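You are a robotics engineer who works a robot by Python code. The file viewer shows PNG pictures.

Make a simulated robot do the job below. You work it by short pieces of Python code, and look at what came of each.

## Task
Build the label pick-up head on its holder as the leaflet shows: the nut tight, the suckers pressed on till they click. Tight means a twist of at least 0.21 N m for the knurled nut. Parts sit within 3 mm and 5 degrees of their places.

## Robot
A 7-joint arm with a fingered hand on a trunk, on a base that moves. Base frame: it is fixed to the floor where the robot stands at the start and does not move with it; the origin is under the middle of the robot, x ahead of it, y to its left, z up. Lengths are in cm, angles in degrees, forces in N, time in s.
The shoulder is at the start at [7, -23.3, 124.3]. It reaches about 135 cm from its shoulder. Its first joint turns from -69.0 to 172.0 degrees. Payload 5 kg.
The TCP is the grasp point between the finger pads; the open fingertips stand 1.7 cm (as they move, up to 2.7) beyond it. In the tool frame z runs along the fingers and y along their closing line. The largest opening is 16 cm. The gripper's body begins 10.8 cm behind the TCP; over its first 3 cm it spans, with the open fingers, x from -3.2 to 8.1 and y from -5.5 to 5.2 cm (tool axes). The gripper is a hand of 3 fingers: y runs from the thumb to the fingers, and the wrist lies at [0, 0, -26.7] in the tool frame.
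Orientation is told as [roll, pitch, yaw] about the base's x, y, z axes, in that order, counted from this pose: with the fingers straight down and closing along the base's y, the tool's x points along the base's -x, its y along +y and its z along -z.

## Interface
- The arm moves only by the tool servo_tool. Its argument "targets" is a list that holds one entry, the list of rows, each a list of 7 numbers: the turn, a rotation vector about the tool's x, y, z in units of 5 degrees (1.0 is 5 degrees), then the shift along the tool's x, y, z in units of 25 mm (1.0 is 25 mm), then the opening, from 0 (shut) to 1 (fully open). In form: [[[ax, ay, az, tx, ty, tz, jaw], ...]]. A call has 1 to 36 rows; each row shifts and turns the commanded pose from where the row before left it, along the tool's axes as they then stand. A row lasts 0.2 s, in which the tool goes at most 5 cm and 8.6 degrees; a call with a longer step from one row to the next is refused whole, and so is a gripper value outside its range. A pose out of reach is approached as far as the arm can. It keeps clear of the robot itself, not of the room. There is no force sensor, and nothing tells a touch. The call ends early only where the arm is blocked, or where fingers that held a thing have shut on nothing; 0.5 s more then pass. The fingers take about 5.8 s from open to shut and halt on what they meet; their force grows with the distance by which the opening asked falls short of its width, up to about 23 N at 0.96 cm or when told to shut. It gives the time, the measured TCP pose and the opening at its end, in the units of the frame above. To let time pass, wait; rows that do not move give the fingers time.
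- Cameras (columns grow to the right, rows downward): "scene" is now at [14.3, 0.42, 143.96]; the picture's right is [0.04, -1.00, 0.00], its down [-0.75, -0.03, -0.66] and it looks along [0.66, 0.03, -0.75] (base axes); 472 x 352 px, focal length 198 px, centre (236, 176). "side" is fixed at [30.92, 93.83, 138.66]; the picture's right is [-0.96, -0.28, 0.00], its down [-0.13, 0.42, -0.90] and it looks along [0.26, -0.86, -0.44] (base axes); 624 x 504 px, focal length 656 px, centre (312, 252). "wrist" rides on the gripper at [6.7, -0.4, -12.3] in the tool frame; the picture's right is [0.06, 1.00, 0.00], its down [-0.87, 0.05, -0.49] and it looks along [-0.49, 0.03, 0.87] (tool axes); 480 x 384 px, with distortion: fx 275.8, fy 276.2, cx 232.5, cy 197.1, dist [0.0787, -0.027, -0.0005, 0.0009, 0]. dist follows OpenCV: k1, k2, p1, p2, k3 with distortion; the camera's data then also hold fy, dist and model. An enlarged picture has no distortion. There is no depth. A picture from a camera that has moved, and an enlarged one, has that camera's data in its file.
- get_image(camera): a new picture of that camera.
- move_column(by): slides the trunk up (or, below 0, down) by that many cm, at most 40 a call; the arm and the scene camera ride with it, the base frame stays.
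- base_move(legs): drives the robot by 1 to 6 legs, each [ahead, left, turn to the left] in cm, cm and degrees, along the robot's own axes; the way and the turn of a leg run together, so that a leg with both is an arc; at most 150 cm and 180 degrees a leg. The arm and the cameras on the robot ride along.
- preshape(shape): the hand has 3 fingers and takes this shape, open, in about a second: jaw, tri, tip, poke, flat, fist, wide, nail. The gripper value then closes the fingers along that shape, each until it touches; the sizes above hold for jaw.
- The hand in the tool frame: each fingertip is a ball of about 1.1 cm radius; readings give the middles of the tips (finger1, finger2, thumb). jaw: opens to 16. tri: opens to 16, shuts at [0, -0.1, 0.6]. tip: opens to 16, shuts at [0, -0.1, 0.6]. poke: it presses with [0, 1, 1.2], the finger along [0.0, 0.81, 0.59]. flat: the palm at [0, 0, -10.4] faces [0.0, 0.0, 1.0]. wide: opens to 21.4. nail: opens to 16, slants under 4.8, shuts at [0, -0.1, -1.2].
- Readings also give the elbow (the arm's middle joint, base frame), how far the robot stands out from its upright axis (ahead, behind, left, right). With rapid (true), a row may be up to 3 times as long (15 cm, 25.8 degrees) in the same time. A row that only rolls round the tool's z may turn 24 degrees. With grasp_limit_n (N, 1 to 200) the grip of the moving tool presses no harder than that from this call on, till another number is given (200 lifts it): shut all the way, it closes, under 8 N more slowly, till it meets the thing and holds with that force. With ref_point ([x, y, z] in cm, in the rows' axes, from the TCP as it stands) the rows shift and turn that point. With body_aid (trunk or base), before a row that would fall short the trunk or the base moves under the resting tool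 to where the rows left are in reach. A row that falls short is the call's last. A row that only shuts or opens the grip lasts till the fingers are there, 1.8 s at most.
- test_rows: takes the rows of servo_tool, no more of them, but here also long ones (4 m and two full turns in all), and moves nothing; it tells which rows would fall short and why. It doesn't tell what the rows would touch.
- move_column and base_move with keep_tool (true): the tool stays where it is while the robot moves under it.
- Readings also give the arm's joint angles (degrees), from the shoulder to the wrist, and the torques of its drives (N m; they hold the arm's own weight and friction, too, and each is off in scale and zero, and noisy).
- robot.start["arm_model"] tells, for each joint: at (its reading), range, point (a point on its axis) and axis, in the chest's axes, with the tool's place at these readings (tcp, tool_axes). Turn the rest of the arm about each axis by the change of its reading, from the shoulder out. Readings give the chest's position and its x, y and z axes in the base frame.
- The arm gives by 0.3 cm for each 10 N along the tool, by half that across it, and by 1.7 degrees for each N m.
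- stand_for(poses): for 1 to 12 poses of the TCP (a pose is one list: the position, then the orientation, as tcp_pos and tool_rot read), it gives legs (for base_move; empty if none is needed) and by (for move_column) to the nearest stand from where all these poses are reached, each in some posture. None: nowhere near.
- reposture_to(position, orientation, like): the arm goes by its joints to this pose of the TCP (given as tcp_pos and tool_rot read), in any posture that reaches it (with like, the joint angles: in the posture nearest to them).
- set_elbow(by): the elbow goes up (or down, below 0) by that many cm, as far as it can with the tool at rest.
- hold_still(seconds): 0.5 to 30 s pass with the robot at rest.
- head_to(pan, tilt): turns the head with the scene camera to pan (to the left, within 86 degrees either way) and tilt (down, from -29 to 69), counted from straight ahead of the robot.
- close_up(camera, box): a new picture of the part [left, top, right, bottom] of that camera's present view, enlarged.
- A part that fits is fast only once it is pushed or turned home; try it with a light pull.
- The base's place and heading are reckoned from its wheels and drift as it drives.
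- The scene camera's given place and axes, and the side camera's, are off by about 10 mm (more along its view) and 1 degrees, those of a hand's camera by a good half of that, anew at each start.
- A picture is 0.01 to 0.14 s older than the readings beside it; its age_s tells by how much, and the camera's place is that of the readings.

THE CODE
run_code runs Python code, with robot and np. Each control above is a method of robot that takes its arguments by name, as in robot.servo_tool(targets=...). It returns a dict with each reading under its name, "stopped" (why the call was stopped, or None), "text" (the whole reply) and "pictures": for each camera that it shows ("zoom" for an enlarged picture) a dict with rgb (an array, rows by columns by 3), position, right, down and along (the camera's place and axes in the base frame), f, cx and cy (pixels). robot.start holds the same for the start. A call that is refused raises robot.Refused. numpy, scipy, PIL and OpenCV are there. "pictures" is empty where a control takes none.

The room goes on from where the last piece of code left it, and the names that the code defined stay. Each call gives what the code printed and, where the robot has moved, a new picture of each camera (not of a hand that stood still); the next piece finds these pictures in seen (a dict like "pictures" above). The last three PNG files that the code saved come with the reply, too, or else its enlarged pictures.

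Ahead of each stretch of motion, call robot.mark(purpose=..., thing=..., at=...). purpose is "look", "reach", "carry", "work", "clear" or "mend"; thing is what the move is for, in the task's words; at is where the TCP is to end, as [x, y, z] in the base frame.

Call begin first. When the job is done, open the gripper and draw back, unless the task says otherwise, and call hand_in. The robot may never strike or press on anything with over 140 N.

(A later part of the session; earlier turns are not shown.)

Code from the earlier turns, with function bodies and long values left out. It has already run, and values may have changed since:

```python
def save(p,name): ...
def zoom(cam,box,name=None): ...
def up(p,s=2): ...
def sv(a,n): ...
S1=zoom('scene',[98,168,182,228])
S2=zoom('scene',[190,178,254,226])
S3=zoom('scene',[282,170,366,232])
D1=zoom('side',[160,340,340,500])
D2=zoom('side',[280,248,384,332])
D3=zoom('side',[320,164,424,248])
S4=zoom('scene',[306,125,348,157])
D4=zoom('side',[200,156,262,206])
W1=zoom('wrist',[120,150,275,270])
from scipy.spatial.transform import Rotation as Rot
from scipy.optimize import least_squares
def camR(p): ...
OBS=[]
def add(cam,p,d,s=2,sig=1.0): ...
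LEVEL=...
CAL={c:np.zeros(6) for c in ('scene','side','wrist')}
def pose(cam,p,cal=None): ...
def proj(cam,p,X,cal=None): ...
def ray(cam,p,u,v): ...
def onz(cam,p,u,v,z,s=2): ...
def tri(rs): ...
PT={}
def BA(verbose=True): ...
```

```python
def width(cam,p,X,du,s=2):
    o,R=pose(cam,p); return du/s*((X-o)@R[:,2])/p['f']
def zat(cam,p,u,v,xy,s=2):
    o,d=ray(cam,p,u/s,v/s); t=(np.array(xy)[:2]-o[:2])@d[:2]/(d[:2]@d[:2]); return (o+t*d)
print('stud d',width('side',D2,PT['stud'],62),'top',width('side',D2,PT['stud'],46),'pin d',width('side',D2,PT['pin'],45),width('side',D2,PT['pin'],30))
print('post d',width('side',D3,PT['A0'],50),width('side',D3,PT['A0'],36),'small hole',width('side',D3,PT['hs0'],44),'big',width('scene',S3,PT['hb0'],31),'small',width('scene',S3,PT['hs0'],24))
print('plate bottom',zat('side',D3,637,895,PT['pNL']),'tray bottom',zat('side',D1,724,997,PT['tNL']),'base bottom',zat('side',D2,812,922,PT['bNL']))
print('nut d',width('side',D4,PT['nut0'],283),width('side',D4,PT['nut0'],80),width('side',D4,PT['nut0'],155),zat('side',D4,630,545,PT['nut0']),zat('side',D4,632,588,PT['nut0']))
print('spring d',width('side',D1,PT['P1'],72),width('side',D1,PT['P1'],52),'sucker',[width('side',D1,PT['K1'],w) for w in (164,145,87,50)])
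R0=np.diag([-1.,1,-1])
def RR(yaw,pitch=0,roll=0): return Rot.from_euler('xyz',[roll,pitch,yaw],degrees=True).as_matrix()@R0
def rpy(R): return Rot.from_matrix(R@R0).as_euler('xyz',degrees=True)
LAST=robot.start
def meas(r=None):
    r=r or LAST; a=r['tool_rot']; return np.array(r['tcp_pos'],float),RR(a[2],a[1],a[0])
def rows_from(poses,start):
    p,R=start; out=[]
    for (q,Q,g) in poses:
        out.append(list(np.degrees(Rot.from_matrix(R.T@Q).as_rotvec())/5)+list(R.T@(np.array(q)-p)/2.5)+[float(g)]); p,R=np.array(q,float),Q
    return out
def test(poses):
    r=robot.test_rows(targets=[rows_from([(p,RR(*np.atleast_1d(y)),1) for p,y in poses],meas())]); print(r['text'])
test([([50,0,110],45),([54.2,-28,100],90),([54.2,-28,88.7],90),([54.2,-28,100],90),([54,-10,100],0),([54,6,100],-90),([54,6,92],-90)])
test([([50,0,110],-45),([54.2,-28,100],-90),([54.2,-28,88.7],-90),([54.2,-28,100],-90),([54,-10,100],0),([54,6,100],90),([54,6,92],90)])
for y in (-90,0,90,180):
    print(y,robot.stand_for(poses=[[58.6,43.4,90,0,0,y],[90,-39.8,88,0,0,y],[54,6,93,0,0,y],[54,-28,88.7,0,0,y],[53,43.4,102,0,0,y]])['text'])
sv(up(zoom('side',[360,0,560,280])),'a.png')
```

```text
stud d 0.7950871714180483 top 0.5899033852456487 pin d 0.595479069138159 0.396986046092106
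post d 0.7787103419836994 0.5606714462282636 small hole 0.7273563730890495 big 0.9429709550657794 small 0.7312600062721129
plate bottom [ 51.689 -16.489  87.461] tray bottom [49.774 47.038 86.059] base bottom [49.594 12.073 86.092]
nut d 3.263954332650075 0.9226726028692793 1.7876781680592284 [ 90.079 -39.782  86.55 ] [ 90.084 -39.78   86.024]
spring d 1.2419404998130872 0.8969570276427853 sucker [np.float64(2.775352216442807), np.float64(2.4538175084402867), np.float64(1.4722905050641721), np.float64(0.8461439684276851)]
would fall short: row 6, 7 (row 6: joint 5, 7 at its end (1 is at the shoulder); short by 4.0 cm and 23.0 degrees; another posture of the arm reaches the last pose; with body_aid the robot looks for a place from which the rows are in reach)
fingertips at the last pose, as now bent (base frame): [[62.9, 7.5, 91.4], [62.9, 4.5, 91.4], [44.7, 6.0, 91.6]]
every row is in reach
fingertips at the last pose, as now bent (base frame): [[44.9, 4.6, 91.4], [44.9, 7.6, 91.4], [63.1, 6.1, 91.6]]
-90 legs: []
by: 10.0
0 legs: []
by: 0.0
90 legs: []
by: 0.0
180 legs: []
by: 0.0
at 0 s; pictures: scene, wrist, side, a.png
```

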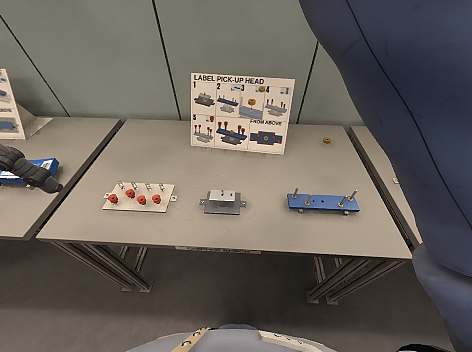

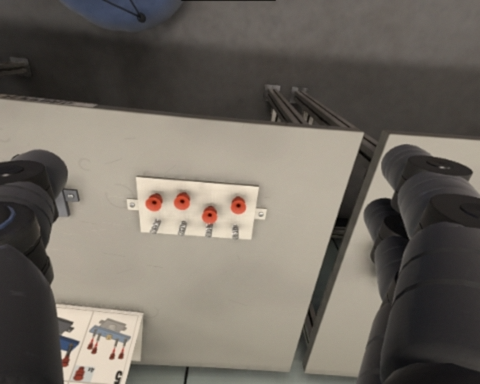

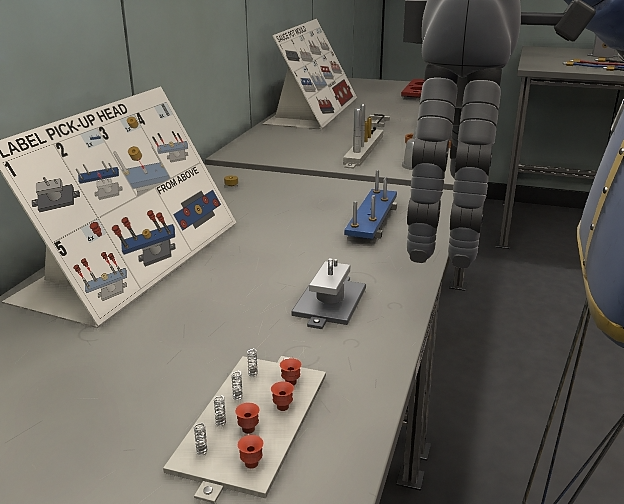

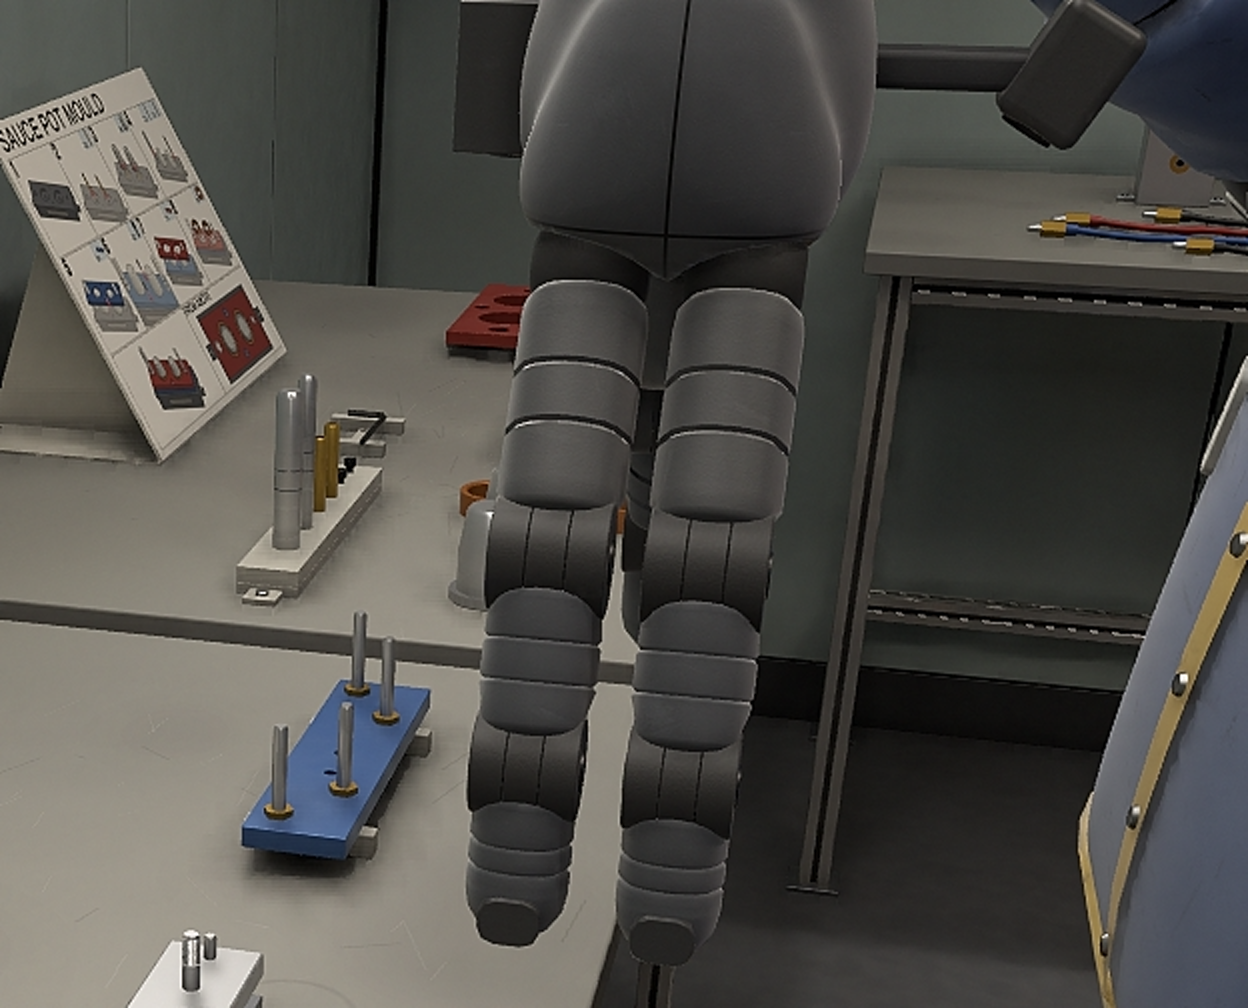

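```python
from scipy.spatial.transform import Slerp
from scipy.ndimage import gaussian_filter1d
CMD=meas(); JAW=1.0
def show(r):
    print('t',r['t'],'tcp',r['tcp_pos'],r['tool_rot'],'gap',r['finger_gap'],'stopped',r['stopped']);print(' tips',r['fingertips']);print(' q',r['joint angles'],'tau',r['joint torques'],'chest',r['chest position'])
def send(poses,quiet=False,**kw):
    global LAST,CMD,JAW
    for i in range(0,len(poses),36):
        ch=poses[i:i+36]
        r=robot.servo_tool(targets=[rows_from(ch,CMD)],**kw); LAST=r
        CMD=(np.array(ch[-1][0],float),ch[-1][1]); JAW=ch[-1][2]
        if r['stopped']: print(r['text']); break
    if not quiet: show(r); print(' cmd',CMD[0],rpy(CMD[1]))
    return r
def path(wps,jaw=None,v=4.0,w=8.0,rnd=2.5,acc=3,start=None):
    st=start or CMD
    P=[st[0]]+[np.array(a,float) for a,_ in wps]
    Rs=[st[1]]+[b if np.ndim(b)==2 else RR(*np.atleast_1d(b)) for _,b in wps]
    L=[max(np.linalg.norm(P[i+1]-P[i])/v,np.degrees(Rot.from_matrix(Rs[i].T@Rs[i+1]).magnitude())/w,1e-4) for i in range(len(wps))]
    S=np.r_[0,np.cumsum(L)]; P=np.array(P); sl=Slerp(S,Rot.from_matrix(Rs))
    lin=lambda s:np.array([np.interp(s,S,P[:,k]) for k in range(3)])
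    def pos(s):
        for i in range(1,len(S)-1):
            a=min(L[i-1]/2,rnd/max(np.linalg.norm(P[i]-P[i-1]),1e-6)*L[i-1]); b=min(L[i]/2,rnd/max(np.linalg.norm(P[i+1]-P[i]),1e-6)*L[i])
            if S[i]-a<s<S[i]+b:
                t=(s-S[i]+a)/(a+b); return (1-t)**2*lin(S[i]-a)+2*t*(1-t)*P[i]+t*t*lin(S[i]+b)
        return lin(s)
    n=1
    while True:
        sp=np.array([min(1,(i+1)/(acc+1),(n-i)/(acc+1)) for i in range(n)])
        if sp.sum()>=S[-1]: break
        n+=1
    ss=np.minimum(np.cumsum(sp)/sp.sum()*S[-1],S[-1])
    g=JAW if jaw is None else jaw
    return [(pos(s),sl(s).as_matrix(),g) for s in ss]
def go(wps,jaw=None,v=4.0,w=8.0,rnd=2.5,acc=3,quiet=False,**kw): return send(path(wps,jaw,v,w,rnd,acc),quiet=quiet,**kw)
def grip(g,n=1,**kw): return send([(CMD[0],CMD[1],g)]*n,**kw)
robot.mark(purpose='reach',thing='blue plate',at=[54.2,-28.1,88.7])
r=go([([49,8,107],-50)],jaw=0.75)
```

```text
t 3.9 tcp [48.84, 7.94, 107.11] [-0.1, 0.1, -50.0] gap 11.85 stopped None
 tips [[1.46, 6.97, 0.7], [-1.5, 7.0, 0.74], [-0.02, -7.18, 0.5]]
 q [121.9, 14.4, -96.4, 128.2, -71.6, 25.0, 166.1] tau [37.42, 0.56, 16.21, -4.03, -0.23, -0.24, 0.13] chest [0.42, -0.35, 124.29]
 cmd [ 49.   8. 107.] [  0.   0. -50.]
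at 4 s; pictures: scene, wrist, side
```

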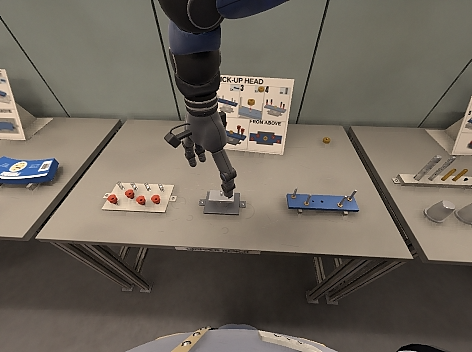

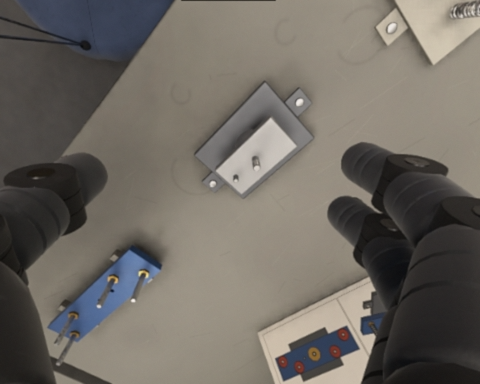

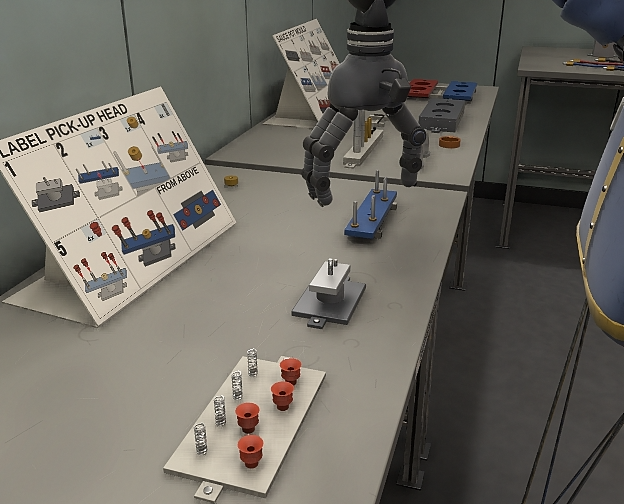

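```python
W2=zoom('wrist',[175,76,335,204]);sv(up(W2),'a.png')
W3=zoom('wrist',[30,236,195,368]);sv(up(W3),'b.png')
print(LAST['text'])
AM=robot.start['arm_model']
def FK(q,r=None,full=False):
    r=r or LAST
    T=np.eye(4); pts=[];axs=[]
    for a,p,q0,qi in zip(AM['axis'],AM['point'],AM['at'],q):
        a=np.array(a)/np.linalg.norm(a); p=np.array(p)
        pts.append(T[:3,:3]@p+T[:3,3]);axs.append(T[:3,:3]@a)
        M=np.eye(4);M[:3,:3]=Rot.from_rotvec(a*np.radians(qi-q0)).as_matrix();M[:3,3]=p-M[:3,:3]@p;T=T@M
    C=np.array(r['chest axes']).T;c=np.array(r['chest position'])
    P=C@(T[:3,:3]@AM['tcp']+T[:3,3])+c;R=C@T[:3,:3]@np.array(AM['tool_axes']).T
    if full: return P,R,np.array(pts)@C.T+c,np.array(axs)@C.T
    return P,R
P,R=FK(LAST['joint angles']);print(P,rpy(R))
def testp(wps,**k):
    ps=path(wps,**k); st=max(1,int(np.ceil(len(ps)/35))); ps=ps[::-1][::st][::-1]
    print(robot.test_rows(targets=[rows_from(ps,CMD)])['text'])
testp([([54.2,-28,100],-91),([54.2,-28,88.7],-91)])
```

```text
t: 3.9
tcp_pos: [48.84, 7.94, 107.11]
tool_rot: [-0.1, 0.1, -50.0]
finger_gap: 11.85
shape: jaw
fingertips: [[1.46, 6.97, 0.7], [-1.5, 7.0, 0.74], [-0.02, -7.18, 0.5]]
joint angles: [121.9, 14.4, -96.4, 128.2, -71.6, 25.0, 166.1]
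joint torques: [37.42, 0.56, 16.21, -4.03, -0.23, -0.24, 0.13]
elbow: [54.13, -33.58, 153.17]
joints allow a turn about the tool's z of: [0.0, -340.0]
trunk travel left (down, up): [-63.3, 30.7]
robot x, y, heading: [-0.23, -0.35, -0.0]
stands out: [64.3, 28.0, 28.0, 42.5]
chest position: [0.42, -0.35, 124.29]
chest axes: [[1.0, 0.0, -0.0039], [0.0, 1.0, 0.002], [0.0039, -0.002, 1.0]]
head pan, tilt: [2.3, 48.4]
[ 48.331   7.784 107.383] [  0.142  -0.046 -49.972]
every row is in reach
fingertips at the last pose, as now bent (base frame): [[61.1, -26.6, 88.2], [61.0, -29.6, 88.2], [46.9, -27.8, 88.3]]
at 4 s; pictures: scene, wrist, side, a.png, b.png
```

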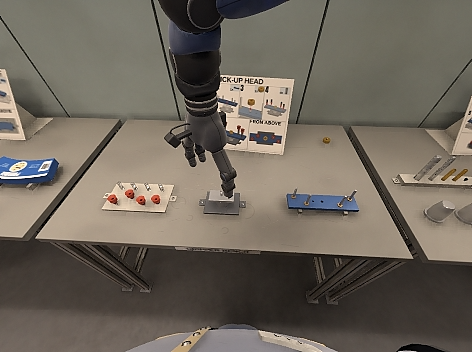

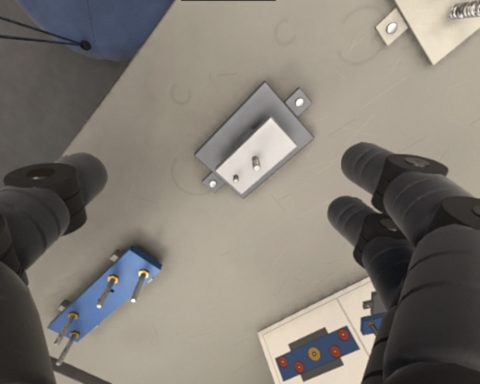

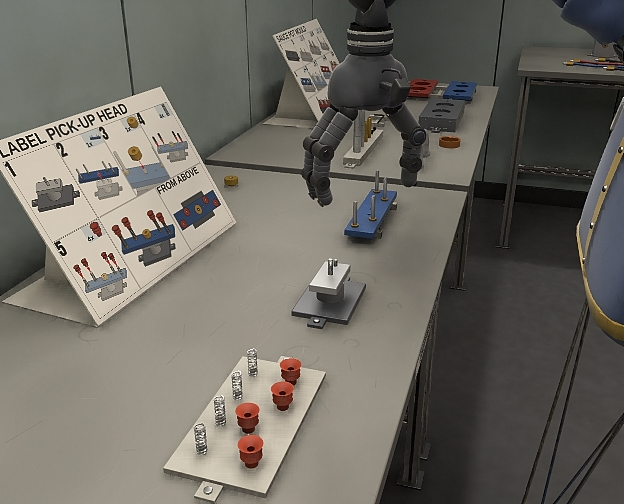

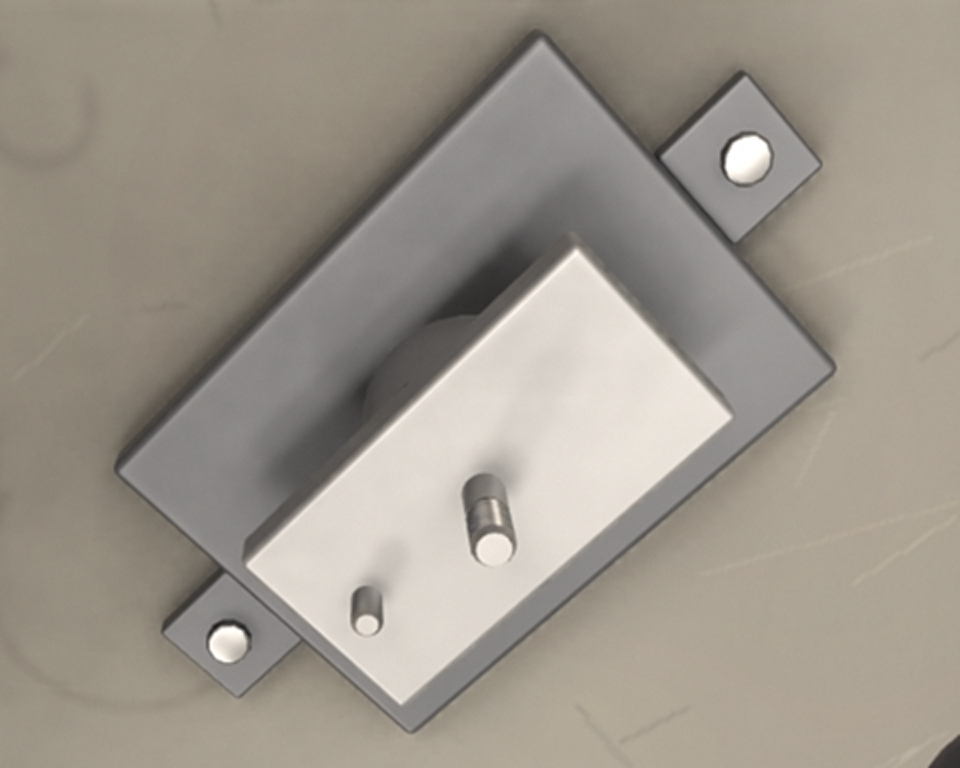

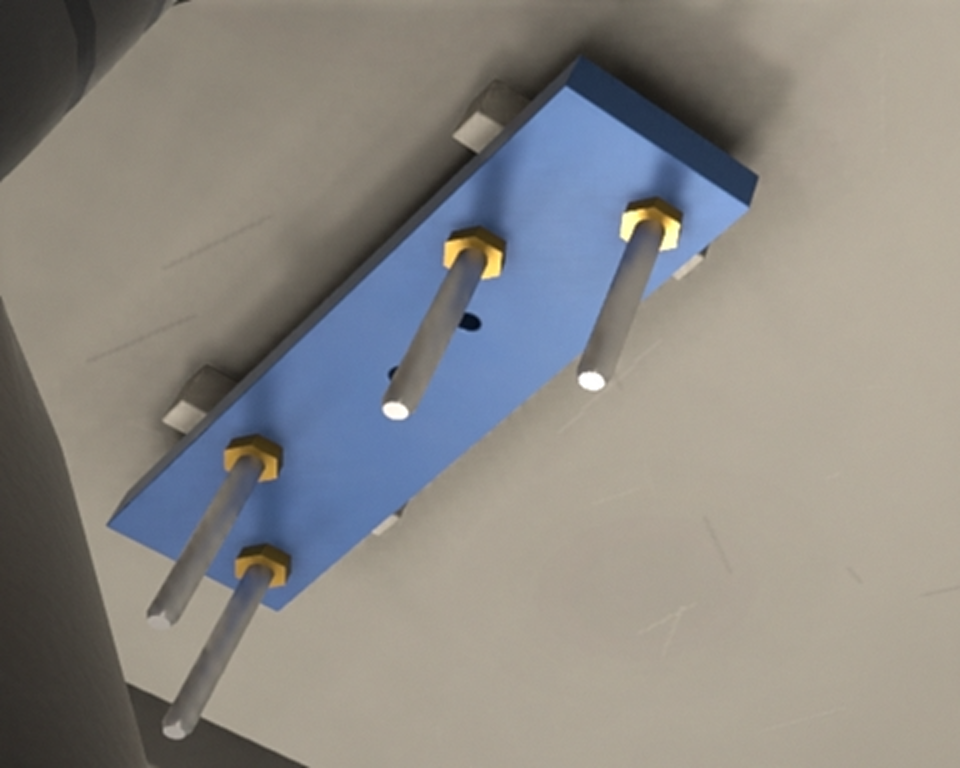

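```python
add('wrist',W2,dict(hNL=(577,247),hFL=(735,415),hFR=(402,705),hNR=(244,564),bNL=(539,33),bNR=(115,469),bFL=(837,369),stud=(493,549),pin=(367,624),hbL=(748,160)))
add('wrist',W3,dict(pNL=(566,85),pFL=(750,208),pFR=(277,611),pNR=(107,524),A0=(592,381),B0=(396,410),C0=(160,622),D0=(175,731)))
VC={}
def vkey(cam,p): return (cam,)+tuple(np.round(p['position'],2))
def pose(cam,p,cal=None,vc=None):
    c=(cal or CAL)[cam]+(VC if vc is None else vc).get(vkey(cam,p),0); R=p['R'] if 'R' in p else camR(p)
    return np.array(p['position'])+R@c[:3], R@Rot.from_rotvec(np.radians(c[3:6])).as_matrix()
def BA(verbose=True):
    global COV
    names=sorted({o[2] for o in OBS})
    for n in names:
        if n not in PT:
            rs=[ray(o[0],o[1],o[3],o[4]) for o in OBS if o[2]==n]
            PT[n]=tri(rs)[0] if len(rs)>1 else rs[0][0]+rs[0][1]*(92-rs[0][0][2])/rs[0][1][2]
    cams=list(CAL); keys=[vkey(o[0],o[1]) for o in OBS]; views=sorted({k for k in keys if k[0]!='side'})
    rep={k:o for k,o in zip(keys,OBS)}
    nv=len(views); b=18+6*nv
    x0=np.concatenate([CAL[c] for c in cams]+[VC.get(v,np.zeros(6)) for v in views]+[PT[n] for n in names])
    pri={'scene':[.7,.7,1.2,.7,.7,.7],'side':[.7,.7,1.2,.7,.7,.7],'wrist':[.4,.4,.6,.4,.4,.4]}
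    def un(x):
        return {c:x[6*i:6*i+6] for i,c in enumerate(cams)},{v:x[18+6*i:24+6*i] for i,v in enumerate(views)},{n:x[b+3*i:b+3+3*i] for i,n in enumerate(names)}
    def f(x):
        cal,vc,pt=un(x);r=[]
        ps={k:pose(o[0],o[1],cal,vc) for k,o in rep.items()}
        for key,(cam,p,k,u,v,s) in zip(keys,OBS):
            o,R=ps[key];q=(pt[k]-o)@R
            r+=[(p['cx']+p['f']*q[0]/q[2]-u)/s,(p['cy']+p['f']*q[1]/q[2]-v)/s]
        for c in cams: r+=list(cal[c]/pri[c])
        for v in views: r+=list(vc[v]/[.04,.04,.04,.07,.07,.07])
        for L in LEVEL:
            z=np.array([pt[n][2] for n in L if n in pt]); r+=list((z-z.mean())/0.02)
        return np.array(r)
    s=least_squares(f,x0); cal,vc,pt=un(s.x); CAL.update(cal);PT.update(pt);VC.update(vc)
    sd=np.sqrt(np.diag(np.linalg.pinv(s.jac.T@s.jac))); COV=un(sd)
    if verbose:
        print('cost',s.cost,len(s.fun));print(CAL,'sd wrist',COV[0]['wrist'],'sd stud',COV[2]['stud'])
        for v in views: print('  ',v[0],np.array(v[1:]),VC[v])
        for i,o in enumerate(OBS):
            if np.abs(s.fun[2*i:2*i+2]).max()>1.5: print('  res',o[0],o[2],s.fun[2*i:2*i+2])
BA()
for n in ('stud','pin','hb0','hs0','nut0','K1','P1'): print(n,PT[n])
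c=PT['hb0']
r=go([([c[0],c[1]+3,103],-89),([c[0],c[1],97],-91)],jaw=0.55)
W4=zoom('wrist',[110,10,370,330]);sv(up(W4),'a.png')
```

```text
cost 17.77461441332145 265
{'scene': array([-0.399, -0.032, -0.36 ,  0.872,  0.325,  0.224]), 'side': array([-0.073,  0.197,  0.061,  0.279,  0.127,  0.099]), 'wrist': array([ 0.289,  0.029, -0.023,  0.503, -0.225, -0.194])} sd wrist [0.245 0.254 0.384 0.166 0.187 0.232] sd stud [0.322 0.233 0.467]
   scene [ 14.3    0.42 143.96] [-0.001 -0.    -0.     0.009  0.003  0.002]
   wrist [ 27.65  41.15 131.29] [ 0.001 -0.009  0.006  0.031 -0.004 -0.014]
   wrist [ 44.25  12.68 119.46] [ 0.002  0.009 -0.006 -0.015 -0.003  0.008]
stud [53.735  6.517 93.524]
pin [53.662  3.541 92.058]
hb0 [ 53.958 -27.428  88.593]
hs0 [ 54.046 -24.457  88.595]
nut0 [ 89.665 -39.116  87.814]
K1 [52.525 43.897 89.621]
P1 [58.468 43.732 90.358]
t 6.9 tcp [53.84, -27.4, 97.11] [0.0, 0.1, -91.0] gap 8.68 stopped None
 tips [[1.51, 5.44, 0.61], [-1.5, 5.39, 0.66], [0.03, -5.64, 0.52]]
 q [127.1, 51.5, -123.2, 136.6, -72.1, 13.0, 171.6] tau [30.89, -16.37, 15.5, -0.76, -0.37, -0.26, 0.15] chest [0.45, -0.59, 124.17]
 cmd [ 53.958 -27.428  97.   ] [  0.   0. -91.]
at 7 s; pictures: scene, wrist, side, a.png
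```

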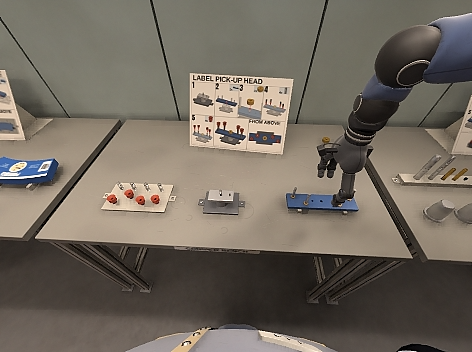

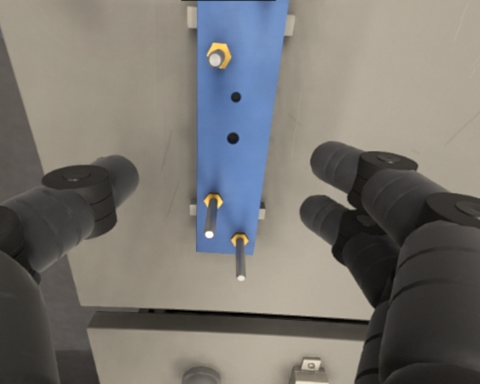

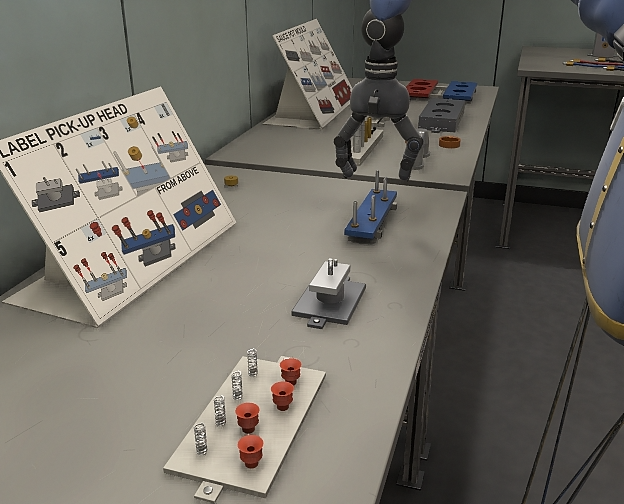

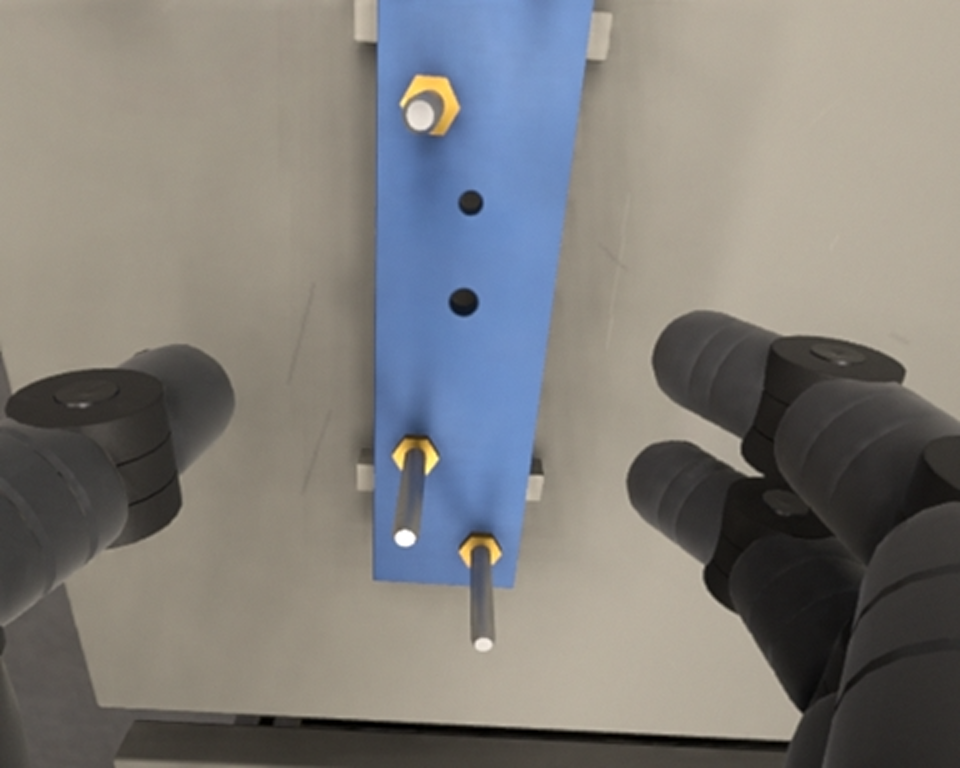

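```python
add('wrist',W4,dict(B0=(420,114),hs0=(470.5,202.5),hb0=(463.5,302),C0=(405,538),D0=(483,644.5),pNR=(373,580),pFR=(513,588)),sig=0.6)
BA()
for n in ('stud','pin','hb0','hs0','nut0','K1','P1','pFL','pFR','pNL','pNR'): print(n,PT[n])
sv(up(zoom('side',[320,90,440,190])),'a.png')
sv(up(zoom('scene',[290,130,400,220])),'b.png')
```

```text
cost 20.060279488044912 285
{'scene': array([-0.364, -0.01 , -0.094,  0.92 ,  0.044,  0.096]), 'side': array([ 0.251,  0.057,  0.204,  0.211, -0.047, -0.024]), 'wrist': array([ 0.359, -0.033, -0.094,  0.551, -0.164, -0.362])} sd wrist [0.213 0.237 0.371 0.155 0.169 0.195] sd stud [0.204 0.2   0.417]
   scene [ 14.3    0.42 143.96] [-0.001 -0.    -0.     0.009  0.     0.001]
   wrist [ 27.65  41.15 131.29] [-0.012 -0.     0.008  0.009 -0.032 -0.016]
   wrist [ 44.25  12.68 119.46] [ 0.018 -0.017 -0.013  0.029  0.031  0.003]
   wrist [ 53.42 -20.71 109.47] [-0.003  0.017  0.005 -0.022 -0.004  0.003]
stud [53.654  6.759 93.682]
pin [53.59   3.804 92.225]
hb0 [ 53.986 -26.914  88.795]
hs0 [ 54.045 -23.949  88.799]
nut0 [ 89.502 -38.346  87.994]
K1 [52.316 43.959 89.816]
P1 [58.232 43.82  90.549]
pFL [ 56.94  -15.575  88.791]
pFR [ 56.518 -38.333  88.795]
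pNL [ 51.442 -15.485  88.796]
pNR [ 51.014 -38.224  88.797]
at 7 s; pictures: a.png, b.png
```

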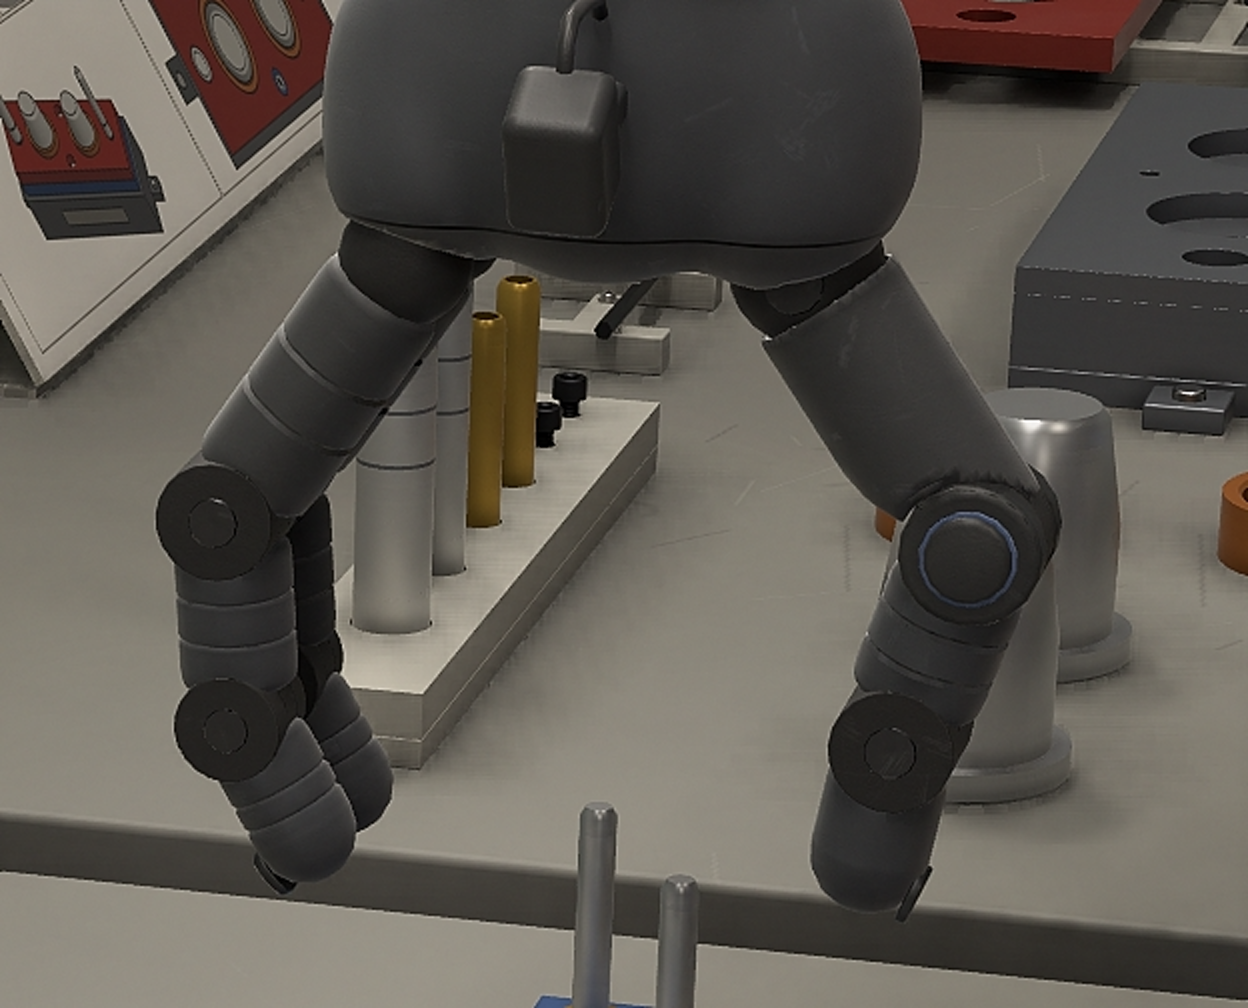

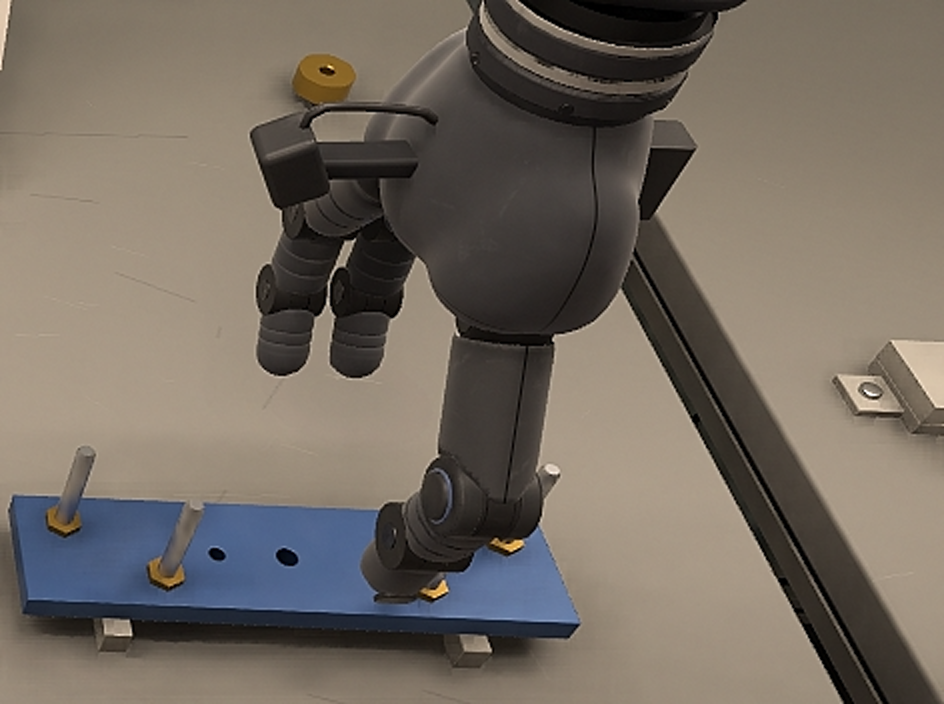

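```python
KNOWN={}
def tipsW(r=None):
    r=r or LAST;p,R=meas(r);return np.array(r['fingertips'])@R.T+p
def addtips(tag):
    for n,X in zip(('f1','f2','th'),tipsW()): KNOWN[n+tag]=X;PT[n+tag]=X.copy()
import inspect
def BA(verbose=True):
    global COV
    names=sorted({o[2] for o in OBS})
    for n in names:
        if n not in PT:
            rs=[ray(o[0],o[1],o[3],o[4]) for o in OBS if o[2]==n]
            PT[n]=tri(rs)[0] if len(rs)>1 else rs[0][0]+rs[0][1]*(92-rs[0][0][2])/rs[0][1][2]
    cams=list(CAL); keys=[vkey(o[0],o[1]) for o in OBS]; views=sorted({k for k in keys if k[0]!='side'})
    rep={k:o for k,o in zip(keys,OBS)}
    nv=len(views); b=18+6*nv
    x0=np.concatenate([CAL[c] for c in cams]+[VC.get(v,np.zeros(6)) for v in views]+[PT[n] for n in names])
    pri={'scene':[.7,.7,1.2,.7,.7,.7],'side':[.7,.7,1.2,.7,.7,.7],'wrist':[.4,.4,.6,.4,.4,.4]}
    def un(x):
        return {c:x[6*i:6*i+6] for i,c in enumerate(cams)},{v:x[18+6*i:24+6*i] for i,v in enumerate(views)},{n:x[b+3*i:b+3+3*i] for i,n in enumerate(names)}
    def f(x):
        cal,vc,pt=un(x);r=[]
        ps={k:pose(o[0],o[1],cal,vc) for k,o in rep.items()}
        for key,(cam,p,k,u,v,s) in zip(keys,OBS):
            o,R=ps[key];q=(pt[k]-o)@R
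            r+=[(p['cx']+p['f']*q[0]/q[2]-u)/s,(p['cy']+p['f']*q[1]/q[2]-v)/s]
        for c in cams: r+=list(cal[c]/pri[c])
        for v in views: r+=list(vc[v]/[.05,.05,.05,.08,.08,.08])
        for n in KNOWN:
            if n in pt: r+=list((pt[n]-KNOWN[n])/0.08)
        for L in LEVEL:
            z=np.array([pt[n][2] for n in L if n in pt]); r+=list((z-z.mean())/0.02)
        return np.array(r)
    s=least_squares(f,x0); cal,vc,pt=un(s.x); CAL.update(cal);PT.update(pt);VC.update(vc)
    sd=np.sqrt(np.diag(np.linalg.pinv(s.jac.T@s.jac))); COV=un(sd)
    if verbose:
        print('cost',s.cost,len(s.fun));print(CAL,'sd wrist',COV[0]['wrist'],'sd stud',COV[2]['stud'])
        for v in views: print('  ',v[0],np.array(v[1:]),VC[v])
        for i,o in enumerate(OBS):
            if np.abs(s.fun[2*i:2*i+2]).max()>1.5: print('  res',o[0],o[2],s.fun[2*i:2*i+2])
        for n in KNOWN:
            if n in pt: print('  known',n,pt[n]-KNOWN[n])
D5=zoom('side',[320,90,440,190]);S5=zoom('scene',[290,130,400,220])
addtips('a')
for cam,p in (('side',D5),('scene',S5),('wrist',W4)): print(cam,2*proj(cam,p,tipsW()))
add('side',D5,dict(f1a=(303,828),tha=(868,857)),sig=2)
add('scene',S5,dict(f1a=(283,350),f2a=(358,351)),sig=1)
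add('scene',S5,dict(A0=(85,451.5),B0=(195,507),hs0=(217,554),hb0=(287,556.5),pFL=(14,495),pNL=(27,599),pNR=(580,623),D0=(552,469.5),nut0=(327,69.5)),sig=.7)
add('wrist',W4,dict(f1a=(703,361),f2a=(671,484),tha=(185,394)),sig=2)
BA()
for n in ('stud','pin','hb0','hs0','nut0','K1','P1','P4','pFL','pFR','pNL','pNR'): print(n,PT[n])
```

```text
side [[286.445 821.558]
 [327.776 777.365]
 [864.32  850.16 ]]
scene [[290.325 343.508]
 [363.708 347.954]
 [402.777 563.668]]
wrist [[719.526 381.293]
 [683.8   500.656]
 [189.074 412.908]]
cost 27.99214507427131 332
{'scene': array([-0.392, -0.343, -0.307,  0.853,  0.207,  0.2  ]), 'side': array([-0.303,  0.083, -0.196,  0.256,  0.094,  0.032]), 'wrist': array([ 0.603,  0.275, -0.093,  0.564, -0.297, -0.269])} sd wrist [0.084 0.089 0.097 0.145 0.126 0.128] sd stud [0.087 0.079 0.098]
   scene [ 14.3    0.42 143.96] [-0.006  0.01  -0.003  0.006 -0.004 -0.013]
   scene [ 14.33  -0.31 143.96] [ 0.004 -0.011  0.002  0.006  0.007  0.015]
   wrist [ 27.65  41.15 131.29] [-0.018  0.007  0.009 -0.006 -0.043 -0.012]
   wrist [ 44.25  12.68 119.46] [ 0.009 -0.046 -0.024  0.049  0.01   0.001]
   wrist [ 53.42 -20.71 109.47] [ 0.019  0.043  0.015 -0.021  0.022  0.001]
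  res scene B0 [ 0.328 -1.565]
  known f1a [-0.079  0.024 -0.005]
  known f2a [-0.009 -0.012  0.025]
  known tha [ 0.073  0.027 -0.031]
stud [53.989  6.664 93.644]
pin [53.916  3.688 92.178]
hb0 [ 54.238 -27.266  88.731]
hs0 [ 54.302 -24.271  88.734]
nut0 [ 89.953 -38.872  87.932]
K1 [52.728 44.105 89.745]
P1 [58.677 43.947 90.48 ]
P4 [58.378 29.028 90.481]
pFL [ 57.243 -15.867  88.723]
pFR [ 56.763 -38.793  88.73 ]
pNL [ 51.705 -15.733  88.732]
pNR [ 51.219 -38.664  88.734]
at 7 s; pictures: 035_zoom.png, 036_zoom.png
```

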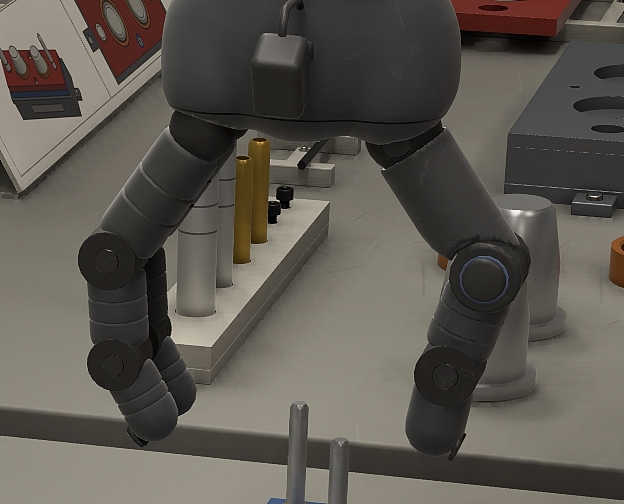

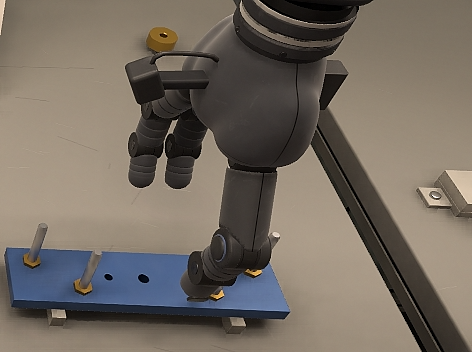

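```python
CMD=(CMD[0]+np.array([-0.13,-0.01,0.11]),CMD[1])
c=PT['hb0']
robot.mark(purpose='reach',thing='blue plate',at=[c[0]+0.11,c[1],88.75])
r=go([([c[0]+0.11,c[1],88.75],-91.2)],jaw=0.45,v=2.0)
r=grip(0.25,n=2)
W5=zoom('wrist',[110,60,370,330]);sv(up(W5),'a.png')
sv(up(zoom('side',[320,150,440,250])),'b.png')
```

```text
t 9.2 tcp [54.23, -27.1, 88.77] [0.1, 0.1, -90.9] gap 7.14 stopped None
 tips [[1.5, 4.58, 0.58], [-1.5, 4.68, 0.62], [0.02, -4.89, 0.48]]
 q [118.6, 50.2, -125.8, 135.2, -68.4, 3.4, 171.0] tau [33.62, -13.06, 16.06, 1.68, -0.35, -0.07, 0.09] chest [0.47, -0.57, 124.16]
 cmd [ 54.348 -27.266  88.75 ] [  0.    0.  -91.2]
t 10.8 tcp [54.23, -27.11, 88.73] [0.0, 0.1, -90.9] gap 5.11 stopped None
 tips [[1.5, 3.59, 0.59], [-1.51, 3.59, 0.56], [-0.05, -3.66, 0.43]]
 q [118.6, 50.2, -125.8, 135.3, -68.4, 3.3, 171.0] tau [35.6, -12.74, 17.52, 1.17, -0.35, -0.09, 0.11] chest [0.5, -0.58, 124.16]
 cmd [ 54.348 -27.266  88.75 ] [  0.    0.  -91.2]
at 11 s; pictures: scene, wrist, side, a.png, b.png
```

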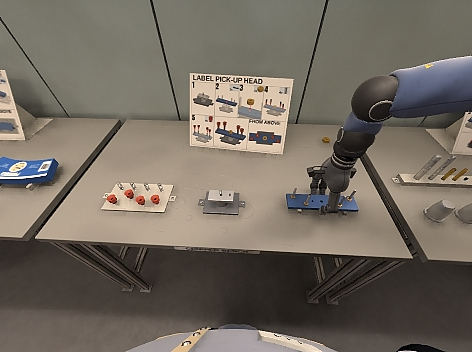

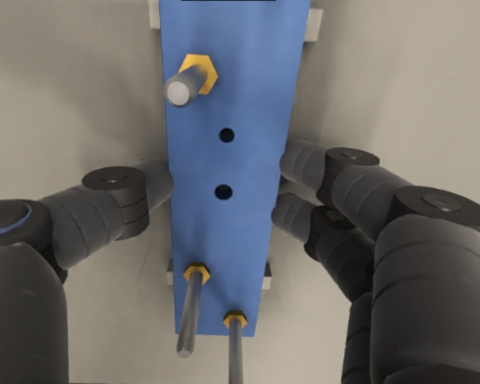

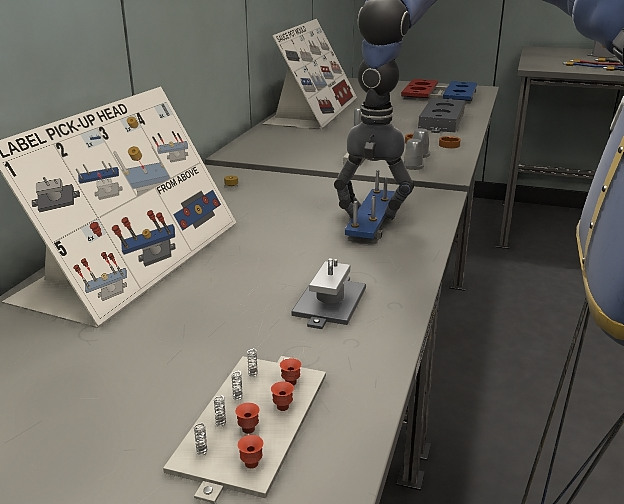

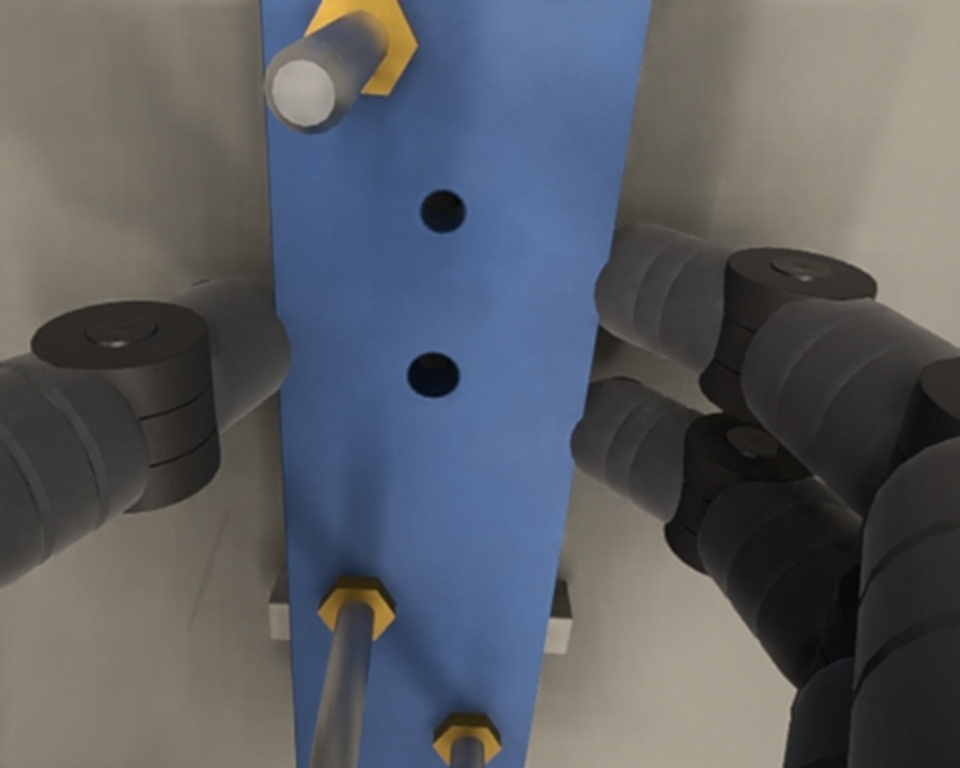

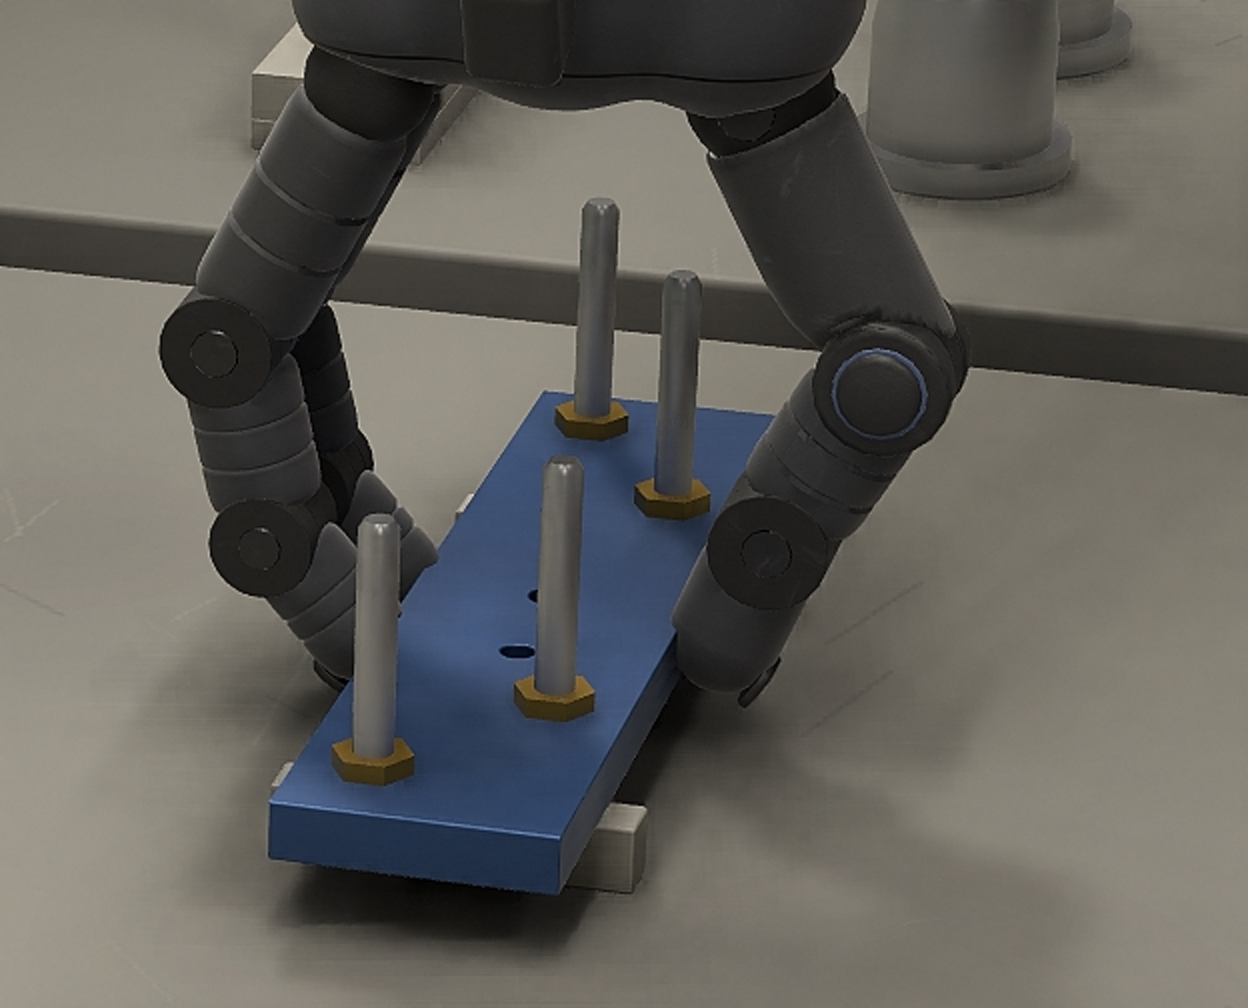

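```python
print(2*proj('wrist',W5,[PT[k] for k in ('hb0','hs0','B0')]))
G0=meas()
robot.mark(purpose='carry',thing='blue plate',at=[54.0,6.7,92.2])
r=go([([CMD[0][0],CMD[0][1],94],-90)],v=1.5)
W6=zoom('wrist',[110,60,370,330]);sv(up(W6),'a.png')
sv(up(zoom('side',[320,125,440,225])),'b.png')
s=PT['stud']
testp([([54.2,-24,100],-60),([54,-6,101],30),([s[0],s[1],100],89),([s[0],s[1],96.5],89)])
```

```text
[[431.989 374.023]
 [441.872 208.577]
 [299.603  82.641]]
t 12.7 tcp [54.31, -27.24, 94.19] [0.1, -0.2, -89.9] gap 5.11 stopped None
 tips [[1.5, 3.59, 0.59], [-1.51, 3.59, 0.56], [-0.05, -3.66, 0.43]]
 q [123.6, 50.7, -123.7, 136.0, -71.1, 9.3, 170.5] tau [34.14, -15.67, 17.35, -0.48, -0.39, -0.1, 0.14] chest [0.5, -0.6, 124.21]
 cmd [ 54.348 -27.266  94.   ] [  0.   0. -90.]
every row is in reach
fingertips at the last pose, as now bent (base frame): [[50.4, 5.3, 95.9], [50.4, 8.3, 95.9], [57.6, 6.7, 96.2]]
at 13 s; pictures: scene, wrist, side, a.png, b.png
```

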